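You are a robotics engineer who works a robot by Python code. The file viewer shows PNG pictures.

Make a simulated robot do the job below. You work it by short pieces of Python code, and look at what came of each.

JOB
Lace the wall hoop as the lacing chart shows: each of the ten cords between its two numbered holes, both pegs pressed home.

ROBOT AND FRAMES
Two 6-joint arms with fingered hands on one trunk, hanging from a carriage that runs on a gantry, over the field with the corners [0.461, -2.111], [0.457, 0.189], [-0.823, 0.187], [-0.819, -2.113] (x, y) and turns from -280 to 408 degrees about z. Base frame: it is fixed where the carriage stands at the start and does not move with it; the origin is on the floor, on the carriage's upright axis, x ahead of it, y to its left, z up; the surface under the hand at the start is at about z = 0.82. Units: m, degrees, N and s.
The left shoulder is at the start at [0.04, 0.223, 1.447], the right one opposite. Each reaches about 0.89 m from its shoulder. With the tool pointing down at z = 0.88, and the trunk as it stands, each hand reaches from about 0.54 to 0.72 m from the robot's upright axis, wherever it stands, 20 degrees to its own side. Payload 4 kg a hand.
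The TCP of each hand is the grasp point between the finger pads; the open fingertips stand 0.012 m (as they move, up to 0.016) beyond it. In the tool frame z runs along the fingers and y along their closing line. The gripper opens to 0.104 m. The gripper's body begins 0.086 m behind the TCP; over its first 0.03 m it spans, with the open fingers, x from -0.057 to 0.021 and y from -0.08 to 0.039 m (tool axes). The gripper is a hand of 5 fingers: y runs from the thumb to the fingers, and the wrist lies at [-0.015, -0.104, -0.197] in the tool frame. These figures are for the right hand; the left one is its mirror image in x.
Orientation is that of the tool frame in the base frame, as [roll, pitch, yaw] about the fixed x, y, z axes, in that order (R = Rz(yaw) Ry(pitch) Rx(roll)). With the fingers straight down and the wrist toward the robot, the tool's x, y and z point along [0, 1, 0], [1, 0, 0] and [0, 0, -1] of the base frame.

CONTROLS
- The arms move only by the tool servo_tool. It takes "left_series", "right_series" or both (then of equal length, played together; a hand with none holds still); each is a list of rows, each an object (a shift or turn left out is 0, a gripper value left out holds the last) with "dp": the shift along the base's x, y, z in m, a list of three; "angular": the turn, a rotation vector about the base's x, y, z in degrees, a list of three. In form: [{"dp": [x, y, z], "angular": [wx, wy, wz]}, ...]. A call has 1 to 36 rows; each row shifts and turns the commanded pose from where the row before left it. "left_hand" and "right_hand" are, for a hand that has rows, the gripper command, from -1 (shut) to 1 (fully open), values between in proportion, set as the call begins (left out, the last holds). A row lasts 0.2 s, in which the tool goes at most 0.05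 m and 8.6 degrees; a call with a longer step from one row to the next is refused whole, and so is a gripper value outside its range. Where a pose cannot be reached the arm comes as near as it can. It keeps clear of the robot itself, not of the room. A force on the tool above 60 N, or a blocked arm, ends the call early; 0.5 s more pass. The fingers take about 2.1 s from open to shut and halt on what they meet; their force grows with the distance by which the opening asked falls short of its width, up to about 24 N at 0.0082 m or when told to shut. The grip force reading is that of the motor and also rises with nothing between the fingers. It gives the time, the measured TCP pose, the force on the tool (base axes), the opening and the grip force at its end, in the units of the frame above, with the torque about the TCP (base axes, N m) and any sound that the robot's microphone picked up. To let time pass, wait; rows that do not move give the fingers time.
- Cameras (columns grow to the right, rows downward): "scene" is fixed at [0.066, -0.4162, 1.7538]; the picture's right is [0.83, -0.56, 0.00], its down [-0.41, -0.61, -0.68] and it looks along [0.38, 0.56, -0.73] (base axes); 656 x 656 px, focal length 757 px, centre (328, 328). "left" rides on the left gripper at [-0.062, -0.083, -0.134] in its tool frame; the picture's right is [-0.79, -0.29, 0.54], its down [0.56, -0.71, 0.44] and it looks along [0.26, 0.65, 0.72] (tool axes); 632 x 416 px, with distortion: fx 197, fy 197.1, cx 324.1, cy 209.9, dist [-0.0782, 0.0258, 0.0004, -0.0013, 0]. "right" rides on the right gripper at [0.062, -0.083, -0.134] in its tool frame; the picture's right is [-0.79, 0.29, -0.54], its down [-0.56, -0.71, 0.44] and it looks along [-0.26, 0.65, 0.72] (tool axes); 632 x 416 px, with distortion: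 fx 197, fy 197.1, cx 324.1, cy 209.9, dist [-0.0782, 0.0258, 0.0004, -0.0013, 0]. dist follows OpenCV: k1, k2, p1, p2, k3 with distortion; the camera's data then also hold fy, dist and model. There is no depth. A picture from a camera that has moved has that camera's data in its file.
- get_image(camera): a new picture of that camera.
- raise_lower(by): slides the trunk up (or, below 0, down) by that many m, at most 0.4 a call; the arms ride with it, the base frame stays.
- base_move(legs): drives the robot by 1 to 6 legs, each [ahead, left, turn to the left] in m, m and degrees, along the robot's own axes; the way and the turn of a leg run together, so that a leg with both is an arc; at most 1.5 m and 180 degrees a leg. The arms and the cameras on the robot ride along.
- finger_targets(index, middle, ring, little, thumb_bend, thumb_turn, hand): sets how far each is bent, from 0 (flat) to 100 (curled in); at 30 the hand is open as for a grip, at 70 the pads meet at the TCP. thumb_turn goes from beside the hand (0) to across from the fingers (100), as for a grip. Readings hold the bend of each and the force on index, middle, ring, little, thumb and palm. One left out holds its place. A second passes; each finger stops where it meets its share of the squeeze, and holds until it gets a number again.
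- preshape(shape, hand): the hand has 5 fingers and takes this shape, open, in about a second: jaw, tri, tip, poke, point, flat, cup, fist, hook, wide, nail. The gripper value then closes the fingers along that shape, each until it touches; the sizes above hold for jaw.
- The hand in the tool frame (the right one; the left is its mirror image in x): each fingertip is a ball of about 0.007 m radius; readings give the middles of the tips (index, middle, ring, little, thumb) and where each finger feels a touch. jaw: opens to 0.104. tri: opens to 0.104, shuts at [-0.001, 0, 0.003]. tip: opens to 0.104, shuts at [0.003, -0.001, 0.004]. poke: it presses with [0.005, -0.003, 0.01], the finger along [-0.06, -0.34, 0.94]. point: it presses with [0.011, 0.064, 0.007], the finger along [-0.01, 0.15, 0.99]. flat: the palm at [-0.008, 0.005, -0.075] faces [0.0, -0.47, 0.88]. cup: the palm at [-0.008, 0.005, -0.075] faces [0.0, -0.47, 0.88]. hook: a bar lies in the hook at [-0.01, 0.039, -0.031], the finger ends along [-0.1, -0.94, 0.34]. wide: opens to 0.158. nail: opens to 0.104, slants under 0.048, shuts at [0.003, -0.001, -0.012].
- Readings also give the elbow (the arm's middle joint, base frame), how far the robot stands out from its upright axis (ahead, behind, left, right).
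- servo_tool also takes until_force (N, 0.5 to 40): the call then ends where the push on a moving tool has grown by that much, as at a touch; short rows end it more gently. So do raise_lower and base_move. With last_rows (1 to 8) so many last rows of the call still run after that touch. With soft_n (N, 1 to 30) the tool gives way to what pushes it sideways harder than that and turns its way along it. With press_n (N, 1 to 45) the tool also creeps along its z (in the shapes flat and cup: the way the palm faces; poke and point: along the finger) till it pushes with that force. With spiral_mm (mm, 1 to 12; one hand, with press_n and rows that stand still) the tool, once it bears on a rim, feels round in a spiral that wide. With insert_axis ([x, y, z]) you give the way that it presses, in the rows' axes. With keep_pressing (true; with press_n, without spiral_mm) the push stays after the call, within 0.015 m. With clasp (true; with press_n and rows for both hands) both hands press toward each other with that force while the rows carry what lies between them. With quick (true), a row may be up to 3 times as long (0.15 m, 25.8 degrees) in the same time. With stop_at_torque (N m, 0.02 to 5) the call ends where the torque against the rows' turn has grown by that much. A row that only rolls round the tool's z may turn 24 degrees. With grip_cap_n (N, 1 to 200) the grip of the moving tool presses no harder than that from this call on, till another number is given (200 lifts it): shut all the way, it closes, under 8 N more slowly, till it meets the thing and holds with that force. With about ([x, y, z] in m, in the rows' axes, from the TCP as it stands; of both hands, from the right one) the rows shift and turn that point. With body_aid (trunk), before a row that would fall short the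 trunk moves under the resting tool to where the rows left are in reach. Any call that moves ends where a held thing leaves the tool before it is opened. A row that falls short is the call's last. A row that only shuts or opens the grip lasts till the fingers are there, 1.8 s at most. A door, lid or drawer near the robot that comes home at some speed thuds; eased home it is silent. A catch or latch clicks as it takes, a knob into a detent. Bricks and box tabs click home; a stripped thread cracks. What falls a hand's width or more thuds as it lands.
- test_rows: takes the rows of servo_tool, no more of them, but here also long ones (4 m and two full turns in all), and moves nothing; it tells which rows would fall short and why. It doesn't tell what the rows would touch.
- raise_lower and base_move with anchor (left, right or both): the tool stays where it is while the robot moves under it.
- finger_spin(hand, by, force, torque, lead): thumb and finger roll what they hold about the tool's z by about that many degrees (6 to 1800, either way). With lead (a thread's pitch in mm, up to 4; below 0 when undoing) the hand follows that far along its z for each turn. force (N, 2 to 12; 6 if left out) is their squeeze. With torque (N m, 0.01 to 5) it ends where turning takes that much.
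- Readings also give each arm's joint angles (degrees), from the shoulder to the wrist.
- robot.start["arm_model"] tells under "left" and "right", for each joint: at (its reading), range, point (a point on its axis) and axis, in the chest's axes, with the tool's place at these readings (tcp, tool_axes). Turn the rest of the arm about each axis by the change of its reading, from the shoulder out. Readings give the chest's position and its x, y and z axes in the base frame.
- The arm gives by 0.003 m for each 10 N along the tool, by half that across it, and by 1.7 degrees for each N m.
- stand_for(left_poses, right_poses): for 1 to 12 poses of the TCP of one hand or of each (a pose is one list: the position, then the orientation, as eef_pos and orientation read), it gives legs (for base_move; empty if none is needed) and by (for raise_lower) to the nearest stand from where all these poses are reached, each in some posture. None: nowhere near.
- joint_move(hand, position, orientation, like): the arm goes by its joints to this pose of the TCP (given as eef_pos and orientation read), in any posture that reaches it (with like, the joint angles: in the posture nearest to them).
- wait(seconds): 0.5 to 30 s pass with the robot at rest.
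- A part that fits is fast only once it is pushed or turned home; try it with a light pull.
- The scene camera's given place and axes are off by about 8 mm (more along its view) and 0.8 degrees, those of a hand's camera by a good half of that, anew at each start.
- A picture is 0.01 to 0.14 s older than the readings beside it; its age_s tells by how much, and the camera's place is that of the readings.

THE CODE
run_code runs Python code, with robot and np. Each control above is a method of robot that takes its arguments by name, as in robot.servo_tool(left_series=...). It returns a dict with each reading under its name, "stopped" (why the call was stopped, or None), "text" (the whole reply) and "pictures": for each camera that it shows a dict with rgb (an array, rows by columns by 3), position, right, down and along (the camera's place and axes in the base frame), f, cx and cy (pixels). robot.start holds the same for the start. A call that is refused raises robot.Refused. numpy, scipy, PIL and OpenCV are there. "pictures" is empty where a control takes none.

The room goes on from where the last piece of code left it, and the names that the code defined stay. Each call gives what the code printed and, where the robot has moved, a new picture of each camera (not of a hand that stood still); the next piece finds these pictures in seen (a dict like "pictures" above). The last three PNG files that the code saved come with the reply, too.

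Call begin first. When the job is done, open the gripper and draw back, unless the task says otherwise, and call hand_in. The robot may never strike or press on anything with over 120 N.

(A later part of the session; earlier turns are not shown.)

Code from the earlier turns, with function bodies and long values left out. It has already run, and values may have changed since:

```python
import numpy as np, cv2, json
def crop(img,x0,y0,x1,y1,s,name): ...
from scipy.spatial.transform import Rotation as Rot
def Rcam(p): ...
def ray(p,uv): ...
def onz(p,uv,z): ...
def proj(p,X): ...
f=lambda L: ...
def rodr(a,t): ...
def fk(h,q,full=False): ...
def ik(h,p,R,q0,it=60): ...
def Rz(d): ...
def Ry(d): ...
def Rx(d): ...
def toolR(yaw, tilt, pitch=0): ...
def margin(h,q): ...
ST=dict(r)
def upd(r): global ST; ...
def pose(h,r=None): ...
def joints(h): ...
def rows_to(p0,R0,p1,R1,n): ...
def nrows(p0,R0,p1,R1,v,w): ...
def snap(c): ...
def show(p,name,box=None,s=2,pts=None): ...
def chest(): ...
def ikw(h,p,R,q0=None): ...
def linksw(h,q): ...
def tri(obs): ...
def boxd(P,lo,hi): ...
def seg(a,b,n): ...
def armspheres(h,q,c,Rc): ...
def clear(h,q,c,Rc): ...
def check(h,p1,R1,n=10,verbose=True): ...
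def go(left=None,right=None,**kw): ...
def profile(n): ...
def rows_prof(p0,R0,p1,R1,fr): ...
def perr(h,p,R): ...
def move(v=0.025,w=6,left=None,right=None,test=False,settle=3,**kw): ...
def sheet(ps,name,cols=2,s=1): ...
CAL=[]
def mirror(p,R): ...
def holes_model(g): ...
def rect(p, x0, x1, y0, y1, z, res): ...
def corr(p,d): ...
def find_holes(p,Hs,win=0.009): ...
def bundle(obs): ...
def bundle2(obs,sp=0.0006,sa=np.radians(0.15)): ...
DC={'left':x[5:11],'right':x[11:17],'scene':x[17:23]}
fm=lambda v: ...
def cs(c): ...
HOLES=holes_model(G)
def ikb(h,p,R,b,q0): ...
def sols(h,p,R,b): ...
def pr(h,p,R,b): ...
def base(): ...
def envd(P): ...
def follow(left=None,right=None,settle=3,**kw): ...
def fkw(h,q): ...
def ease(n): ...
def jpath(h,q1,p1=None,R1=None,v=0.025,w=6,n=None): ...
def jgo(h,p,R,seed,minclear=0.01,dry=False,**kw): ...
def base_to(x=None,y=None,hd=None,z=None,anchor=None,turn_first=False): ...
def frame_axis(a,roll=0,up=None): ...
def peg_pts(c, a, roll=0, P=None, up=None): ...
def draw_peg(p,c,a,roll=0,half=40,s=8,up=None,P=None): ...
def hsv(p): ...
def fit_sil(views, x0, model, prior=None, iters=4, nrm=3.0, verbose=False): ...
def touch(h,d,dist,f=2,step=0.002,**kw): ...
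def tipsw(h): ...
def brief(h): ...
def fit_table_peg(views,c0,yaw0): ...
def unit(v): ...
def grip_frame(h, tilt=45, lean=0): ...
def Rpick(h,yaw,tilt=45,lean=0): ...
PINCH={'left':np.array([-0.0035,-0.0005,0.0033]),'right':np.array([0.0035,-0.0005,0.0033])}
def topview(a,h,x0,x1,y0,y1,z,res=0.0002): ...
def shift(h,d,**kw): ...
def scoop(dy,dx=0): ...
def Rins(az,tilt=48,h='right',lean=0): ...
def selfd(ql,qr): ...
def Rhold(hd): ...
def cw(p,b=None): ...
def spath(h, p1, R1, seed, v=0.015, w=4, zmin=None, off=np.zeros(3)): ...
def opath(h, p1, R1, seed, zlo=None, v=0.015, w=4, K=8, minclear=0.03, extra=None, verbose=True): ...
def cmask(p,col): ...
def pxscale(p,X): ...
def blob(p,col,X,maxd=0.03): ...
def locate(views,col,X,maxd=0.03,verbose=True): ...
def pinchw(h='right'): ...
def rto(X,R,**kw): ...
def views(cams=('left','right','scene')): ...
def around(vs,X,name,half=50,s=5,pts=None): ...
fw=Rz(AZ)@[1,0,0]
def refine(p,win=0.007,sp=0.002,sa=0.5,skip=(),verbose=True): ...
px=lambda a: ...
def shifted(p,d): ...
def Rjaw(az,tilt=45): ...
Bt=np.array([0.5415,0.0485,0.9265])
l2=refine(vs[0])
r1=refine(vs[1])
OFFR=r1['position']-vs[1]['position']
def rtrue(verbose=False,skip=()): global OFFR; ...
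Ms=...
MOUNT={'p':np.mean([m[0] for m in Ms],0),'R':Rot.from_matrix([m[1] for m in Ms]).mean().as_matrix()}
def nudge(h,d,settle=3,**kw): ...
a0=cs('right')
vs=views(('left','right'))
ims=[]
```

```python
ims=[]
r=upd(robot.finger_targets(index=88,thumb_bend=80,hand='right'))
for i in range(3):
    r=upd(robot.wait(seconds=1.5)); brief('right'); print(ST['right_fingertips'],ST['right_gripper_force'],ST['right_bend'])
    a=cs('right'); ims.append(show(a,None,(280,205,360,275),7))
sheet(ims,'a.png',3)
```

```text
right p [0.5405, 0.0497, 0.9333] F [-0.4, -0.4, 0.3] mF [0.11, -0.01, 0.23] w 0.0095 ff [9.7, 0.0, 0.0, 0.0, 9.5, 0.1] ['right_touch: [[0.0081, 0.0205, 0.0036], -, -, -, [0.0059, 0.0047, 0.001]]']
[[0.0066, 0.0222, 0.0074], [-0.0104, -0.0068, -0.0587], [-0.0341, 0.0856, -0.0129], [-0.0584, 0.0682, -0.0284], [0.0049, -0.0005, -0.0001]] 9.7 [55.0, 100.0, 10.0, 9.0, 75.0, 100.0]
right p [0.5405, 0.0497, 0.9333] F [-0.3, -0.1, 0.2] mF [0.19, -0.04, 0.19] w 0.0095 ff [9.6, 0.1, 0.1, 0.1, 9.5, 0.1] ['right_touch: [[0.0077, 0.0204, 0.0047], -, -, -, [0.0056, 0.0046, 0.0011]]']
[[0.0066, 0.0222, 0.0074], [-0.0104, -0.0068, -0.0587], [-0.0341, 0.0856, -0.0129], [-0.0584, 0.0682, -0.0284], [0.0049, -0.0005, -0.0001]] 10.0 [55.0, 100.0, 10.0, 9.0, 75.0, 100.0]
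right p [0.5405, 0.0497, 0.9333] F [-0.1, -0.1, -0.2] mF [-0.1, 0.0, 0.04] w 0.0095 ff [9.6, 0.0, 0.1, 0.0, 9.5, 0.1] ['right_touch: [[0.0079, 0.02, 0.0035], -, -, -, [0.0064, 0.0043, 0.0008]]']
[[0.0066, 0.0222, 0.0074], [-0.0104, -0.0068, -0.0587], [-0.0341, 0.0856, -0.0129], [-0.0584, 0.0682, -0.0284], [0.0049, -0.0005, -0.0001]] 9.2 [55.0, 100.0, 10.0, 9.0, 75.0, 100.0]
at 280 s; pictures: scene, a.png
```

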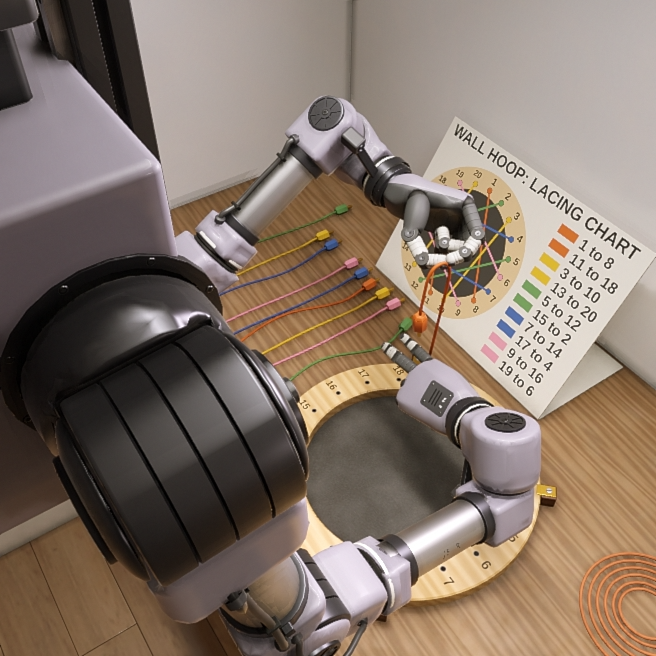

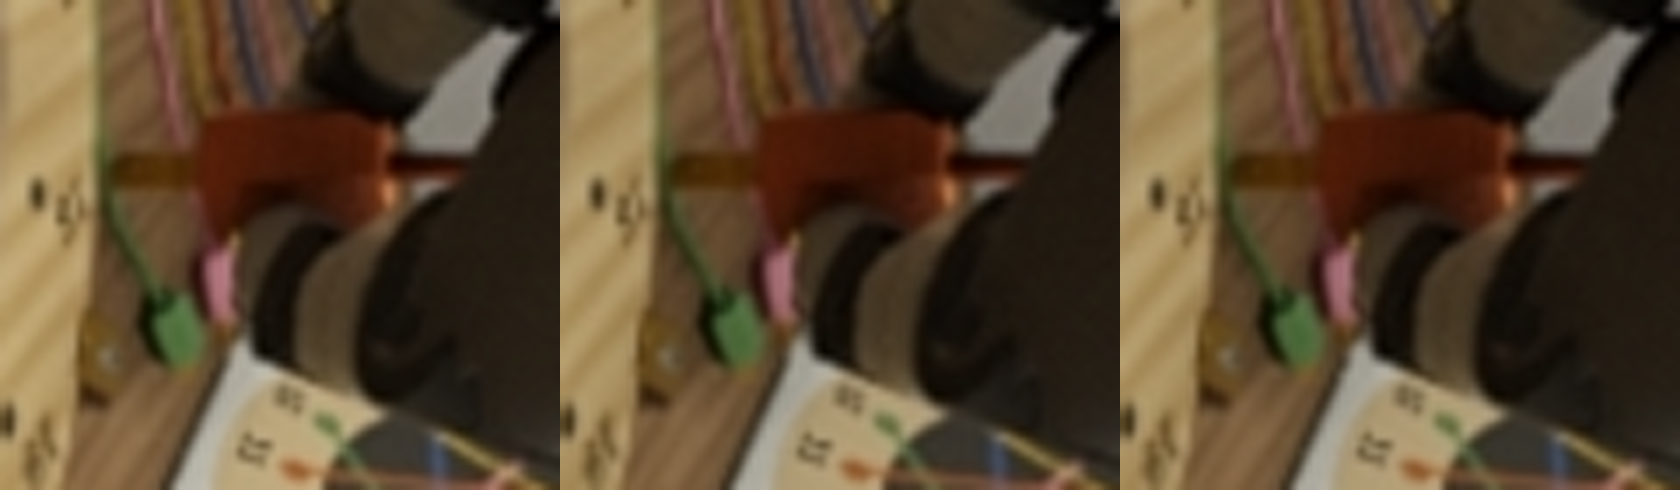

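```python
import re
def touches(h='right'):
    m=re.search(h+r'_touch: (.*)',ST['text'])
    if not m: return None
    return eval(m.group(1).replace('-,','None,').replace(' -]',' None]'))
print(touches(), ST.get('right_touch'))
Tt=touches(); GC=(np.array(Tt[0])+np.array(Tt[4]))/2
q,t,Rt=rtrue(); AX=Rt.T@[0,0,-1]
def pin_from_px(q,t,Rt,uv):
    # point on the pixel's ray that lies nearest to the line through the grip centre along AX
    d=ray(q,uv)[0]; g=t+Rt@GC; a=Rt@AX
    s=np.linalg.lstsq(np.c_[d,-a],g-q['position'],rcond=None)[0]; X=q['position']+d*s[0]
    return Rt.T@(X-t),s[1],np.linalg.norm(X-g-a*s[1])
TIP,s,miss=pin_from_px(q,t,Rt,(280+(112+.5)/7-.5,205+(171+.5)/7-.5)); print(TIP,s,miss,AX)
d=HOLES[0]+[0,0,0.015]-(t+Rt@TIP); print(d)
pr_,Rr=pose('right'); pl_,Rl=pose('left')
check('right',pr_+d,Rr); check('left',pl_+d+[0,0,-0.025],Rl)
go(left=(pl_+d*[1,1,0]+[0,0,-0.025],Rl),right=(pr_+d*[1,1,0],Rr),v=0.01)
go(left=(pl_+d+[0,0,-0.025],Rl),right=(pr_+d,Rr),v=0.01)
q,t,Rt=rtrue(True); print((t+Rt@TIP-HOLES[0])*1000); brief('right')
l=cs('left')
around([q,l],HOLES[0]+[0,0,0.02],'a.png',45,9,np.vstack([HOLES[0],t+Rt@TIP]))
```

```text
[[0.0079, 0.02, 0.0035], None, None, None, [0.0064, 0.0043, 0.0008]] [[0.0079, 0.02, 0.0035], None, None, None, [0.0064, 0.0043, 0.0008]]
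[0.0272 0.0101 0.0197] 0.026508088384194713 0.0037560192624430397 [ 0.6788 -0.183   0.711 ]
[ 0.1127 -0.031  -0.0452]
right ok q [  32.   -2.   22. -108.   64.   12.] margin 3 clear 0.055 hoop 17
left ok q [ 34.  -4.  66.  76. -85.  -9.] margin 4 clear 0.069 chart 15
right holes [3, 4, 19, 20] shift [ 0.  -3.7 -1.4] [-0.09 -0.09  0.02] rms 0.07
[ 0.0403  0.0189 13.4416]
right p [0.6529, 0.019, 0.8874] F [0.5, -0.3, -0.8] mF [0.15, -0.24, -0.11] w 0.0095 ff [9.6, 0.0, 0.0, 0.0, 9.5, 0.0] ['right_touch: [[0.0083, 0.0202, 0.0041], -, -, -, [0.0067, 0.0044, 0.0005]]']
at 286 s; pictures: scene, right, left, a.png
```

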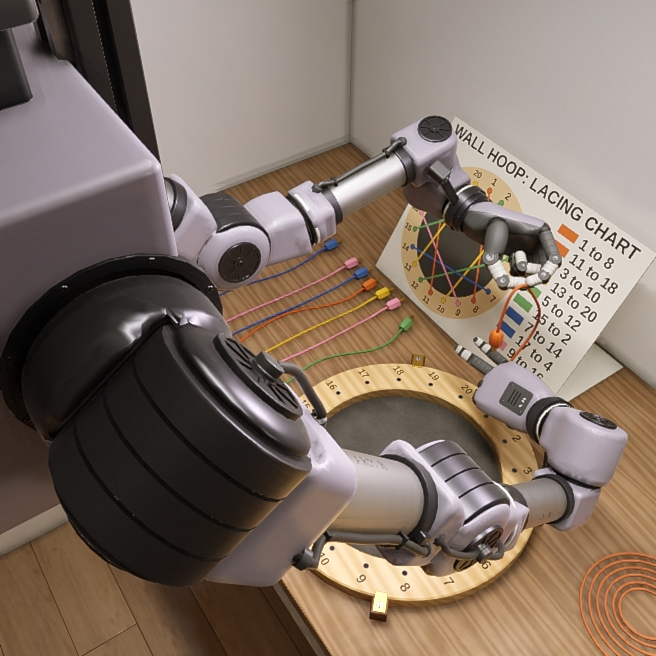

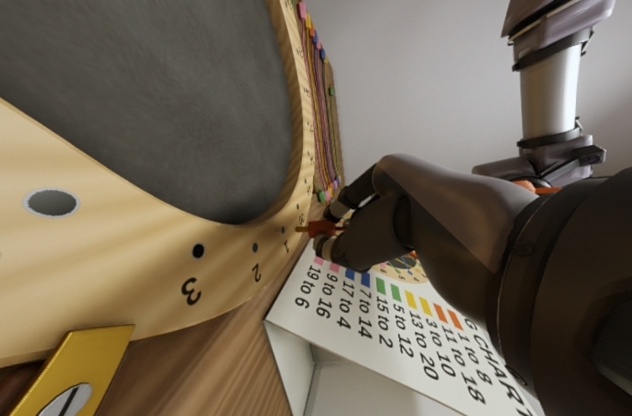

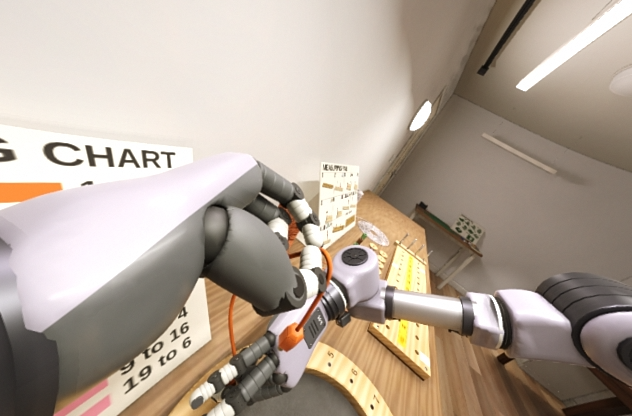

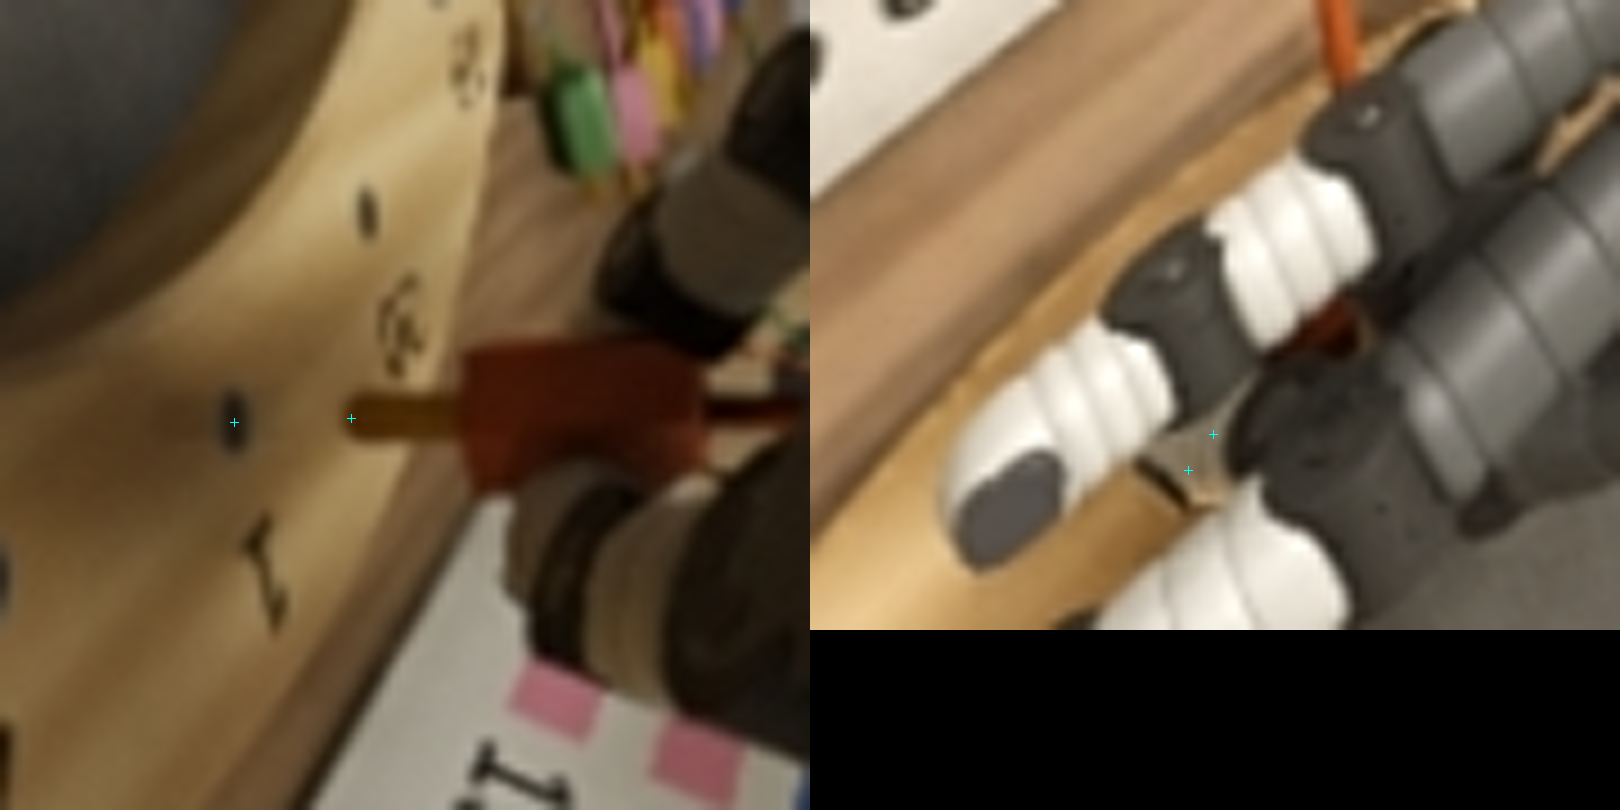

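```python
r=upd(robot.raise_lower(by=-0.05,anchor='both')); print(joints('right'),joints('left'))
def align(k,dz,tol=0.0007,it=4,off=np.zeros(3),skip=()):
    for i in range(it):
        q,t,Rt=rtrue(skip=skip); e=HOLES[k-1]+[0,0,dz]+off-(t+Rt@TIP); print('  align',(e*1000).round(1))
        if np.linalg.norm(e[:2])<tol and abs(e[2])<0.002: break
        nudge('right',e*[0.8,0.8,1])
    return q,t,Rt
q,t,Rt=align(1,0.004)
a0=q
r=touch('right',[0,0,-1],0.012,2,step=0.0007); brief('right')
q,t,Rt=rtrue(); print((t+Rt@TIP-HOLES[0])*1000)
around([a0,q],HOLES[0]+[0,0,0.012],'a.png',35,11,HOLES[0])
```

```text
[  26.5   -1.2   42.7 -113.8   69.9   26.7] [ 34.3  -4.2  75.   75.  -86.8  -0.2]
  align [  0.7  -0.3 -10.1]
  align [0.9 0.6 0.7]
  align [-0.   0.4 -1.6]
STOPPED: stopped in row 17 (right hand): the force on the tool changed by as much as was asked; the commanded pose now lies on the row's line, as far along as the tool got
right p [0.6543, 0.02, 0.8681] F [-0.1, -0.7, 1.2] mF [-0.26, 0.07, 0.35] w 0.0095 ff [9.7, 0.1, 0.0, 0.0, 9.5, 0.1] ['right_touch: [[0.0079, 0.0197, 0.0033], -, -, -, [0.0063, 0.0052, 0.0009]]']
[ 0.9866  0.1358 -3.1853]
at 294 s; pictures: scene, right, a.png
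```

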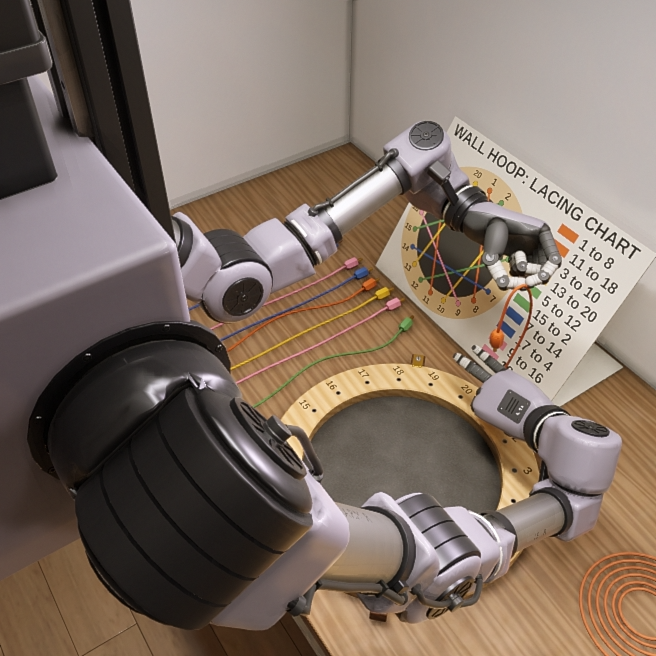

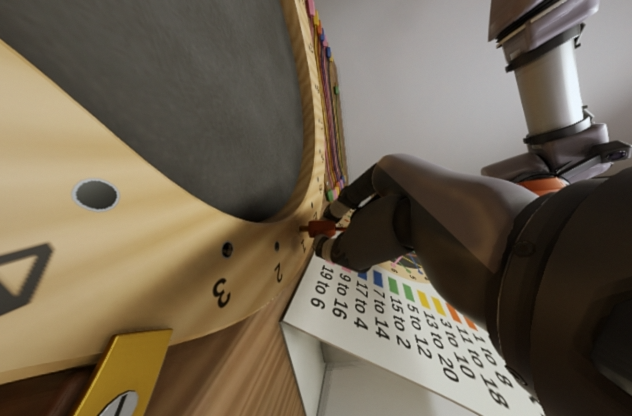

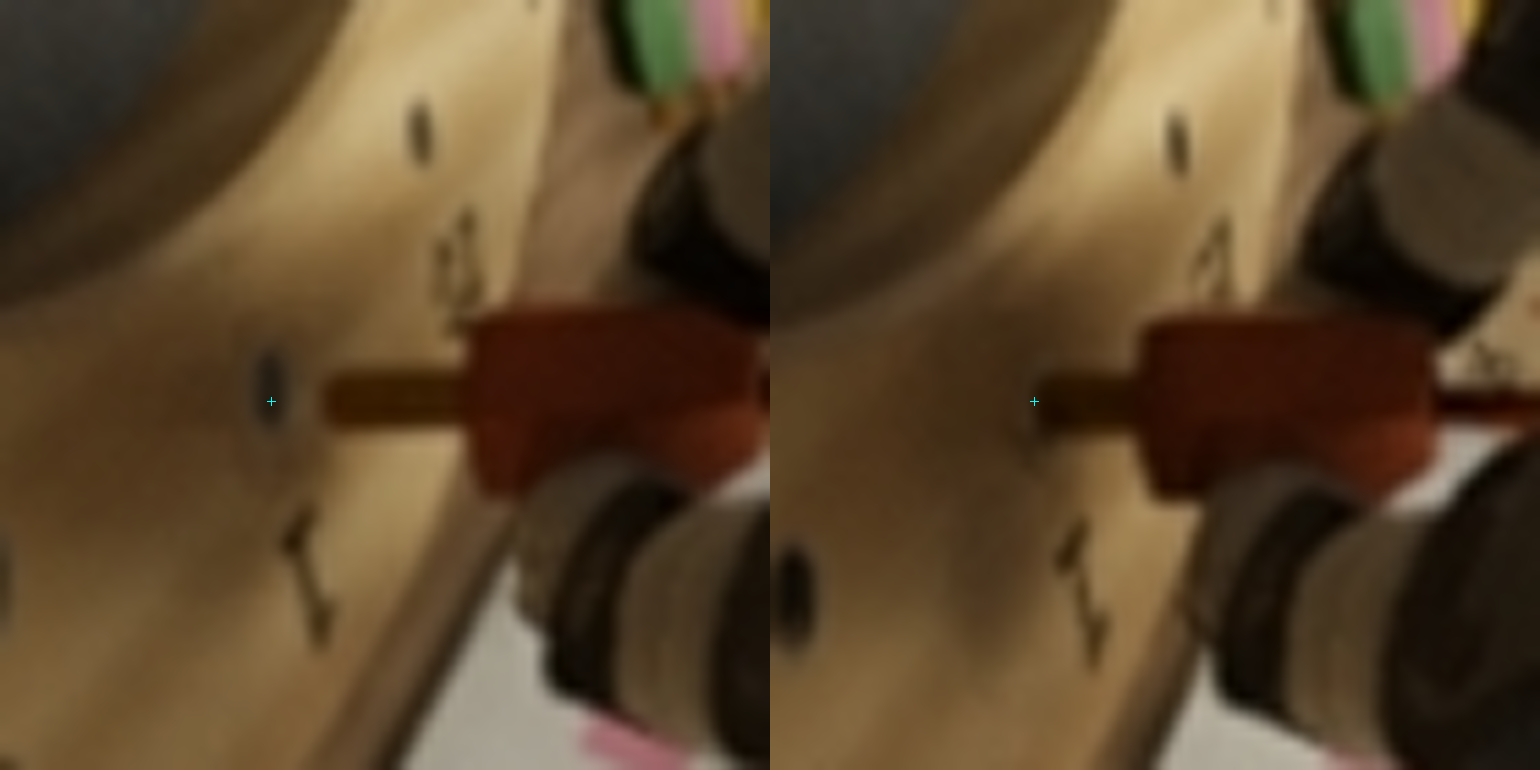

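```python
ims=[]
for f in [5,8]:
    r=touch('right',[0,0,-1],0.012 if f==5 else 0.004,f,step=0.0007); brief('right')
    r=upd(robot.wait(seconds=0.5)); print(ST['right_mean force'])
    q,t,Rt=rtrue(); print((t+Rt@TIP-HOLES[0])*1000); ims.append(q)
around(ims,HOLES[0]+[0,0,0.012],'a.png',35,11,HOLES[0])
```

```text
STOPPED: stopped in row 10 (right hand): the force on the tool changed by as much as was asked; the commanded pose now lies on the row's line, as far along as the tool got
right p [0.6552, 0.0196, 0.8639] F [-0.3, 0.2, 1.5] mF [-0.26, 0.07, 0.35] w 0.0095 ff [10.3, 0.1, 0.1, 0.1, 9.6, 0.0] ['right_touch: [[0.0082, 0.0197, 0.0037], -, -, -, [0.0063, 0.0048, 0.0005]]']
[-0.13, 0.41, 0.72]
[ 1.1175 -1.2025 -8.4141]
right p [0.6564, 0.0199, 0.8616] F [-1.2, -0.3, 6.2] mF [-0.13, 0.41, 0.72] w 0.0094 ff [10.5, 0.0, 0.0, 0.1, 9.7, 0.1] ['right_touch: [[0.0082, 0.0198, 0.0042], -, -, -, [0.0063, 0.0055, 0.0]]']
[-0.51, -0.31, 6.31]
[ 1.0884 -0.8341 -9.7846]
at 299 s; pictures: scene, right, a.png
```

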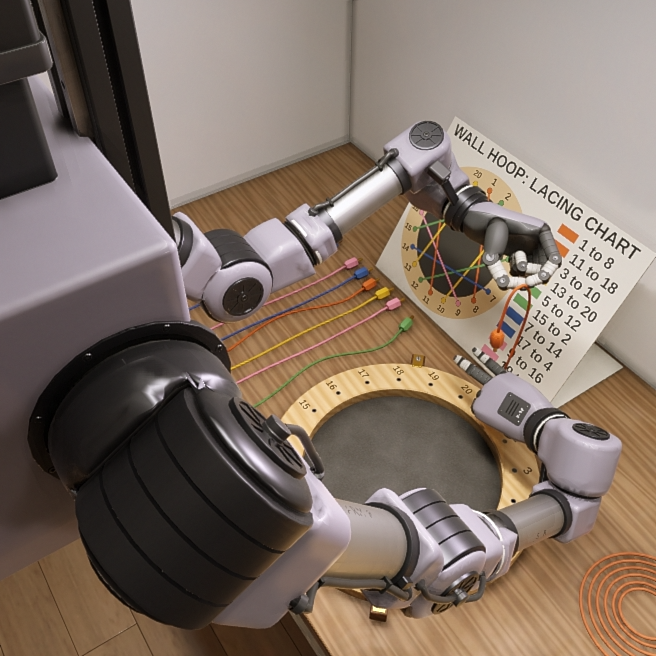

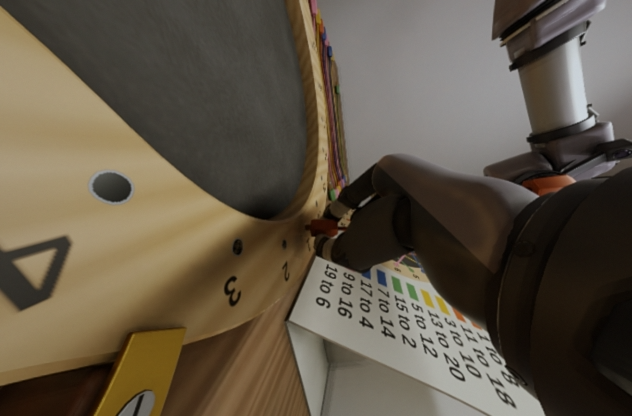

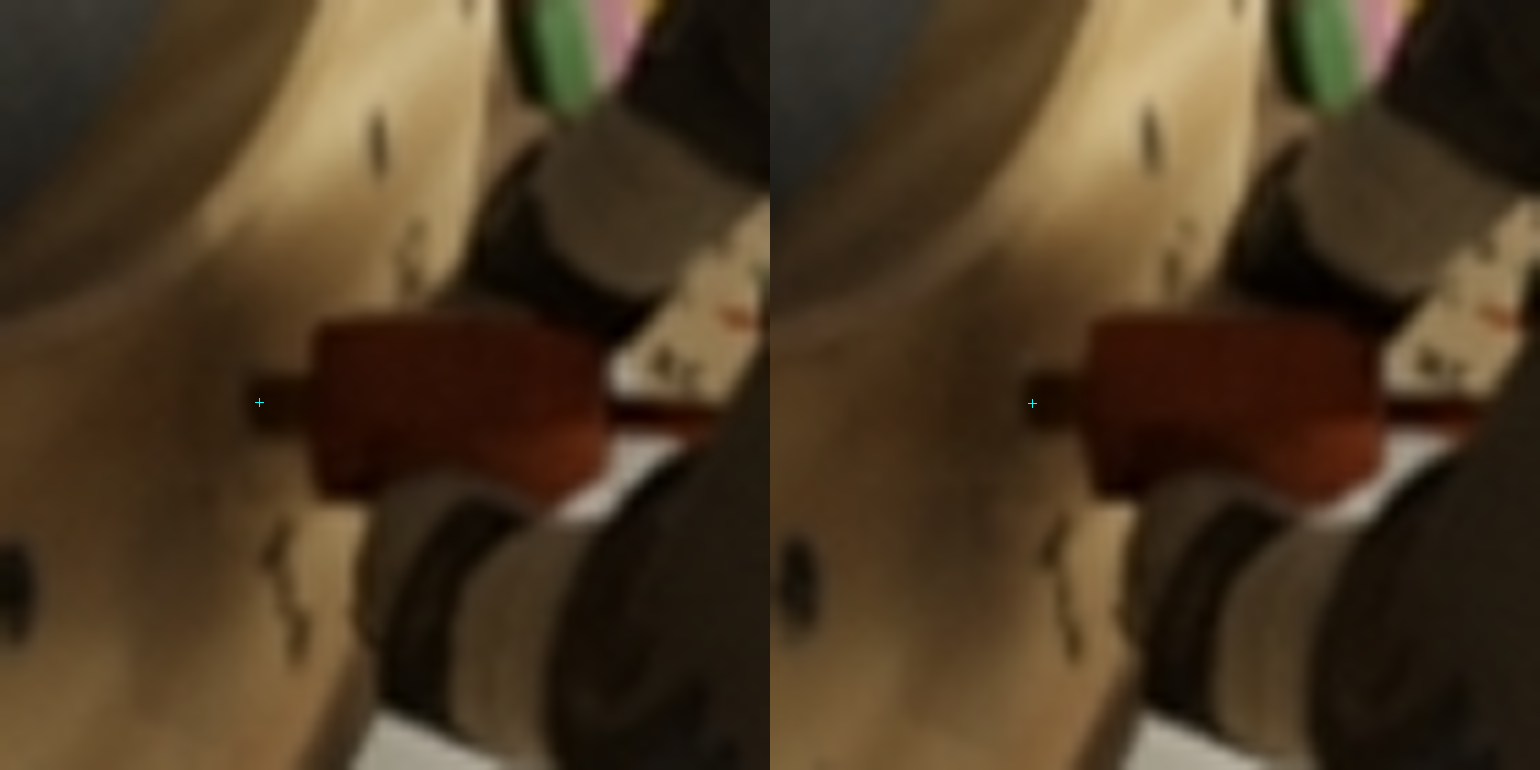

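```python
ims=[]
for i in range(4):
    r=nudge('right',[0,0,-0.0015],settle=4); brief('right'); print([l for l in r['text'].split('\n') if ':' not in l or 'sound' in l])
    q,t,Rt=rtrue(); print((t+Rt@TIP-HOLES[0])*1000); ims.append(q)
    if ST['right_mean force'][2]>15: break
around(ims,HOLES[0]+[0,0,0.012],'a.png',25,11,HOLES[0])
```

```text
right p [0.6554, 0.0194, 0.8618] F [0.8, 1.1, 4.1] mF [0.85, 0.44, 5.56] w 0.0093 ff [10.1, 0.1, 0.0, 0.1, 8.7, 0.1] ['right_touch: [[0.0078, 0.0195, 0.0031], -, -, -, [0.0074, 0.0056, -0.0015]]']
[]
[  1.3389   0.1361 -11.3739]
right p [0.6556, 0.0207, 0.8589] F [1.4, 3.8, 4.5] mF [1.51, 2.84, 4.91] w 0.0069 ff [10.3, 0.1, 0.0, 0.0, 7.6, 0.1] ['right_touch: [[0.0082, 0.0187, -0.0007], -, -, -, [0.0074, 0.0052, -0.0021]]']
[]
[  1.7606  -0.2605 -12.6221]
right p [0.655, 0.0214, 0.8566] F [2.8, 3.0, 6.5] mF [1.88, 2.97, 5.99] w 0.0065 ff [9.8, 0.0, 0.0, 0.1, 7.8, 0.0] ['right_touch: [[0.0065, 0.0216, -0.0077], -, -, -, [0.0065, 0.0056, -0.0014]]']
[]
[  0.6988   0.6712 -15.8067]
right p [0.6552, 0.0212, 0.8565] F [1.3, 5.0, 6.6] mF [1.34, 3.99, 6.59] w 0.0065 ff [10.6, 0.1, 0.1, 0.0, 7.6, 0.0] ['right_touch: [[0.0073, 0.0219, -0.0074], -, -, -, [0.0067, 0.0051, -0.0015]]']
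[]
[  0.8779   0.5116 -15.9077]
at 305 s; pictures: scene, right, a.png
```

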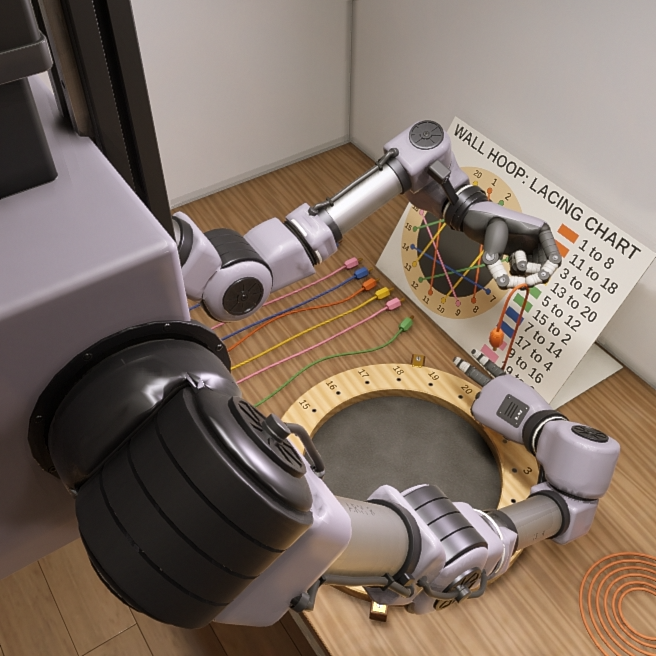

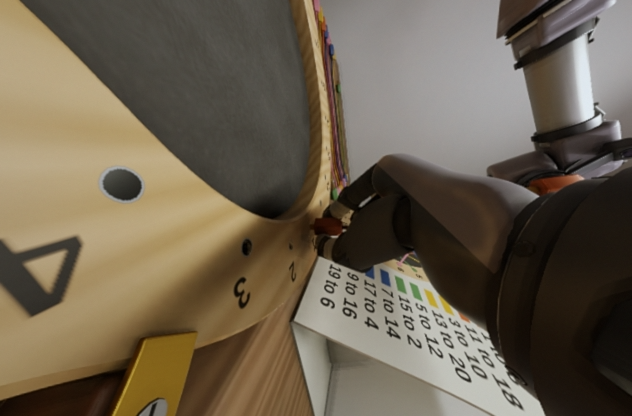

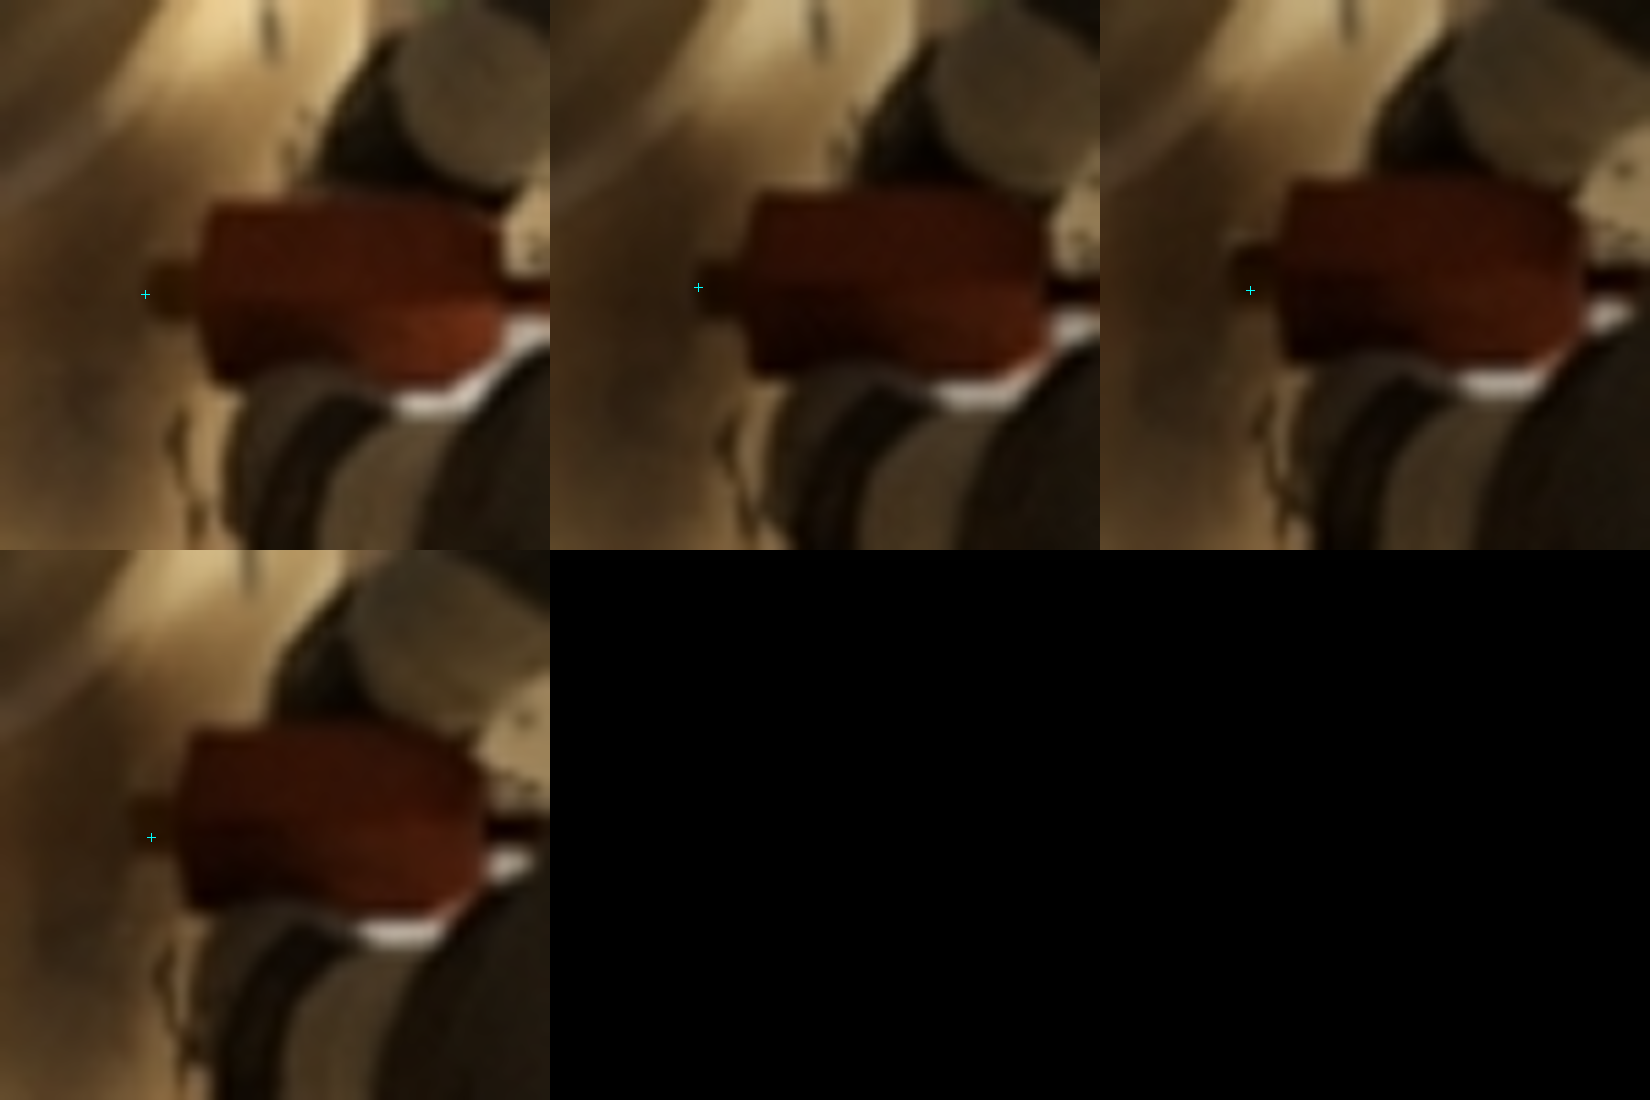

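```python
shift('left',[0,0,-0.015],v=0.005)
r=upd(robot.finger_targets(index=50,thumb_bend=56,hand='right')); r=upd(robot.wait(seconds=0.5)); brief('right'); print(ST['right_fingertips'])
q0,t,Rt=rtrue()
nudge('right',[0,0,0.012])
q,t,Rt=rtrue(); e=HOLES[0]+[0,0,0.043]-(t+Rt@PINCH['right']); print(e)
nudge('right',e)
for i in range(2):
    q,t,Rt=rtrue(); e=HOLES[0]+[0,0,0.043]-(t+Rt@PINCH['right']); print(e*1000)
    if np.linalg.norm(e)<0.001: break
    nudge('right',e*0.8)
q1=q
r=upd(robot.finger_targets(index=70,thumb_bend=70,hand='right')); r=upd(robot.wait(seconds=1.0)); brief('right'); print(ST['right_fingertips'])
q,t,Rt=rtrue(); print((np.array(ST['right_fingertips'])[[0,4]]@Rt.T+t-HOLES[0])*1000)
around([q0,q1,q],HOLES[0]+[0,0,0.022],'a.png',35,8,HOLES[0]+np.array([[0,0,0],[0,0,0.023]]))
```

```text
right p [0.6542, 0.0194, 0.8548] F [-1.1, 0.2, 4.1] mF [-0.27, 0.75, 2.77] w 0.0696 ff [3.5, 0.0, 0.0, 0.0, 0.0, 0.0] ['right_touch: [[0.0121, 0.0326, 0.0139], -, -, -, -]']
[[0.0084, 0.0295, 0.0071], [-0.0096, -0.0073, -0.0573], [-0.0341, 0.0856, -0.0129], [-0.0584, 0.0682, -0.0284], [-0.0041, -0.0542, 0.0007]]
[-0.0117  0.0115  0.0231]
[-0.3992 -0.3512  1.5192]
[-0.102   0.4871  0.6257]
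right p [0.6414, 0.0291, 0.8896] F [1.2, 0.4, 0.0] mF [-0.06, -0.35, 0.03] w 0.0026 ff [0.0, 0.0, 0.1, 0.1, 0.0, 0.0] []
[[0.0056, 0.008, 0.0041], [-0.0096, -0.0073, -0.0573], [-0.0341, 0.0856, -0.0129], [-0.0584, 0.0682, -0.0284], [-0.0002, -0.0086, 0.0027]]
[[-4.5732  6.8944 41.8546]
 [ 6.1371 -6.9946 43.7412]]
at 317 s; pictures: scene, right, left, a.png
```

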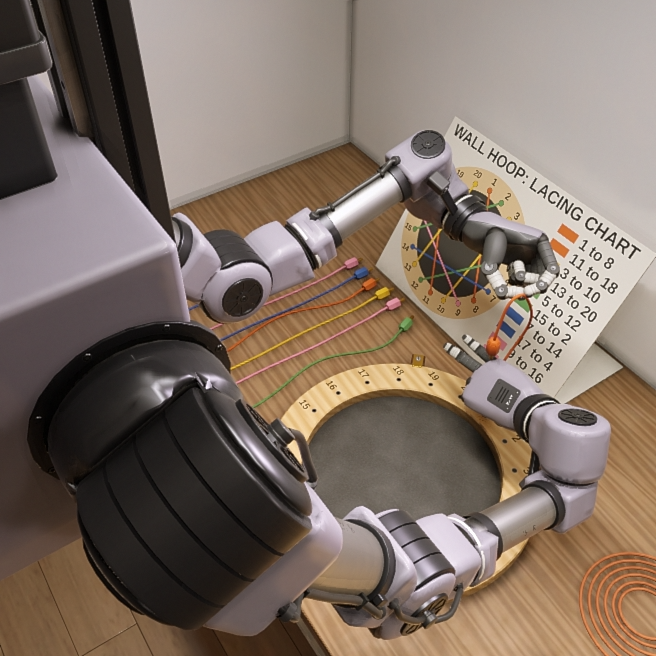

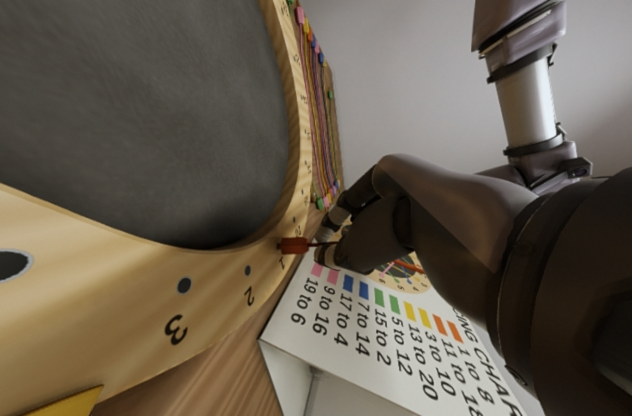

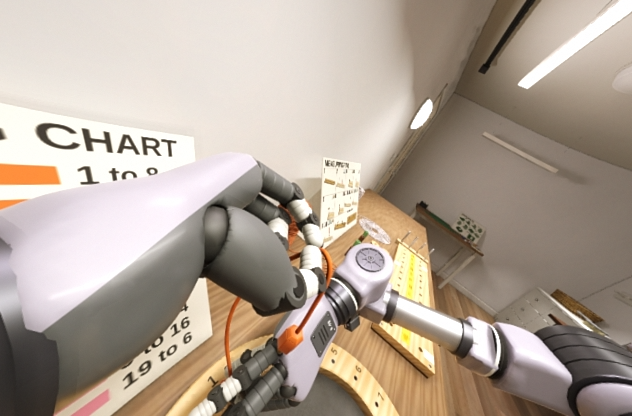

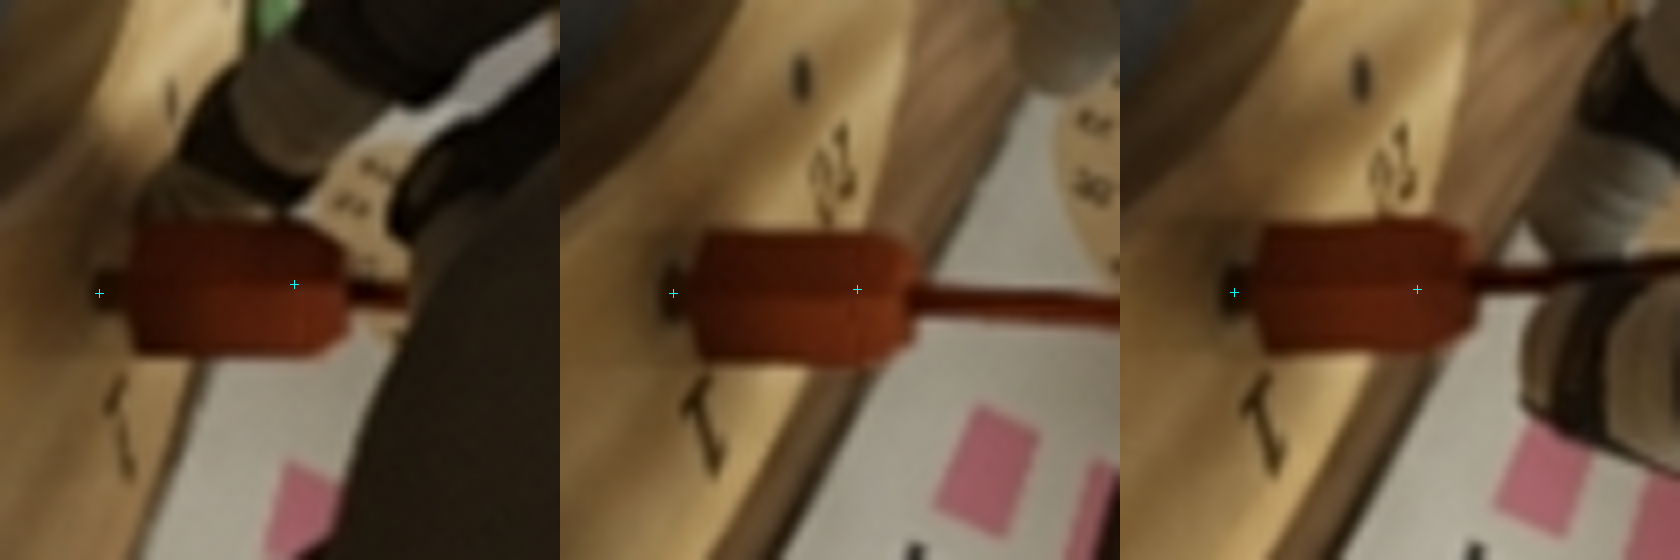

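```python
r=upd(robot.finger_targets(index=72,thumb_bend=71,hand='right')); r=upd(robot.wait(seconds=0.5)); brief('right'); print(ST['right_fingertips'])
ims=[]
for f in [4,14]:
    r=touch('right',[0,0,-1],0.016 if f==4 else 0.012,f,step=0.001); print([l for l in r['text'].split('\n') if ':' not in l or 'sound' in l or 'click' in l])
    r=upd(robot.wait(seconds=0.5)); brief('right'); print(ST['right_fingertips'])
    q,t,Rt=rtrue(); print((np.array(ST['right_fingertips'])[[0,4]]@Rt.T+t-HOLES[0])*1000); ims.append(q)
around(ims,HOLES[0]+[0,0,0.02],'a.png',30,11,HOLES[0]+np.array([[0,0,0],[0,0,0.023]]))
```

```text
right p [0.6414, 0.0292, 0.8896] F [-0.3, 0.2, -0.3] mF [0.37, 0.03, -0.07] w 0.0006 ff [0.0, 0.2, 0.0, 0.0, 0.0, 0.1] []
[[0.006, 0.006, 0.0025], [-0.0096, -0.0073, -0.0573], [-0.0341, 0.0856, -0.0129], [-0.0584, 0.0682, -0.0284], [-0.0004, -0.0094, 0.0033]]
STOPPED: stopped in row 6 (right hand): the force on the tool changed by as much as was asked; the commanded pose now lies on the row's line, as far along as the tool got
[]
right p [0.6428, 0.0315, 0.8878] F [0.7, 1.4, 1.3] mF [0.07, 0.03, 1.56] w 0.0001 ff [0.0, 0.1, 0.1, 0.0, 0.0, 0.1] []
[[0.0064, 0.0046, 0.0018], [-0.0096, -0.0073, -0.0573], [-0.0341, 0.0856, -0.0129], [-0.0584, 0.0682, -0.0284], [0.0003, -0.0081, 0.0028]]
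[[-2.5764  3.5678 40.8169]
 [ 7.932  -5.8069 41.9115]]
[]
right p [0.6441, 0.031, 0.8752] F [1.4, 1.1, 4.6] mF [1.03, 0.92, 4.82] w 0.0 ff [4.3, 0.0, 0.1, 0.1, 0.5, 0.1] ['right_touch: [[0.0092, 0.0027, 0.0059], -, -, -, [0.005, -0.0032, 0.0037]]', 'heard: snap']
[[0.0063, 0.004, 0.0007], [-0.0096, -0.0073, -0.0573], [-0.0341, 0.0856, -0.0129], [-0.0584, 0.0682, -0.0284], [-0.0001, -0.0069, 0.003]]
[[-1.9759  3.173  30.6443]
 [ 8.6535 -4.0121 31.3198]]
at 327 s; pictures: scene, right, a.png
```

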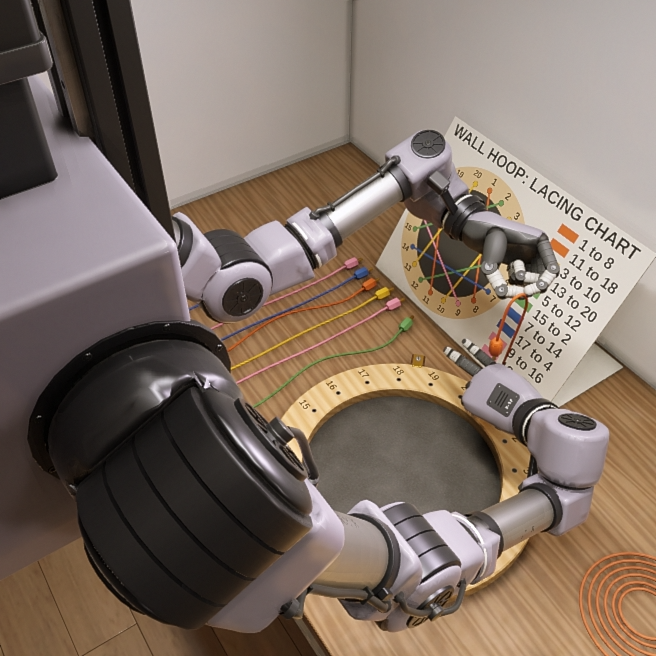

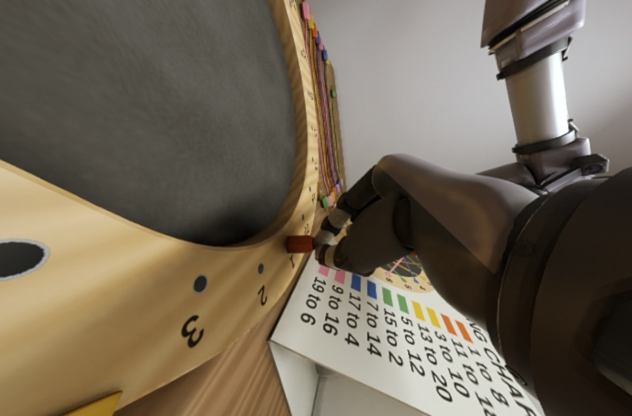

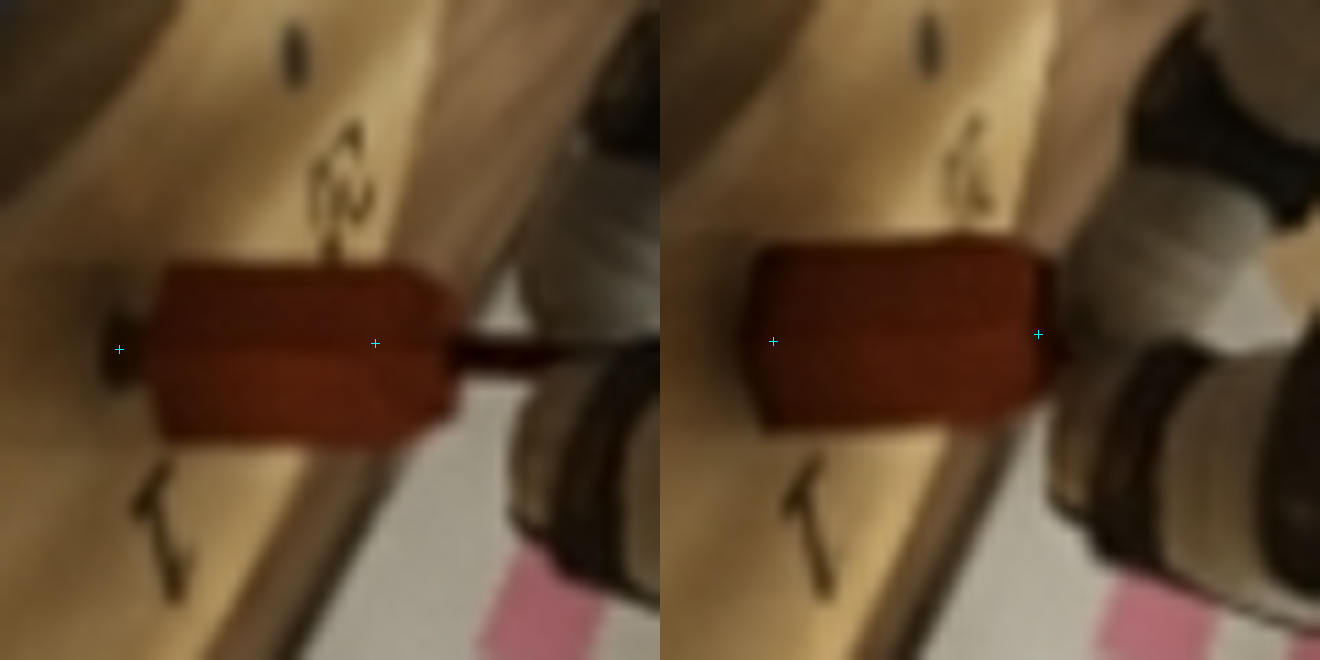

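```python
def heard(r): return [l for l in r['text'].split('\n') if 'heard' in l]
r=touch('right',[0,0,-1],0.004,8,step=0.0007); r=upd(robot.wait(seconds=0.5)); brief('right')
nudge('right',[0,0,0.004])
r=upd(robot.finger_targets(index=58,thumb_bend=58,hand='right')); r=upd(robot.wait(seconds=0.5)); print(ST['right_fingertips'])
shift('right',-0.05*fw+[0,0,0.01],v=0.008)
q,t,Rt=rtrue(True); s=cs('scene'); l=cs('left')
sheet([draw_peg(p,HOLES[0]+[0,0,0.0115],[0,0,-1],half=30,s=9) for p in (q,l,s)],'a.png',3)
```

```text
STOPPED: stopped in row 6 (right hand): the force on the tool changed by as much as was asked; the commanded pose now lies on the row's line, as far along as the tool got
right p [0.6426, 0.0309, 0.8776] F [0.8, 1.6, 3.3] mF [0.37, 1.64, 2.96] w 0.0 ff [4.6, 0.0, 0.1, 0.0, 0.0, 0.1] ['right_touch: [[0.008, 0.0005, 0.0058], -, -, -, -]']
STOPPED: stopped in row 4 (right hand): the held thing left the tool; the commanded pose is now the measured one
[[0.0075, 0.0237, 0.0035], [-0.0096, -0.0073, -0.0573], [-0.0341, 0.0856, -0.0129], [-0.0584, 0.0682, -0.0284], [0.001, -0.0249, 0.003]]
right holes [2, 3, 4, 13, 20] shift [ 0.1 -2.3 -0.7] [ 0.04 -0.06 -0.1 ] rms 0.03
at 334 s; pictures: scene, right, a.png
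```

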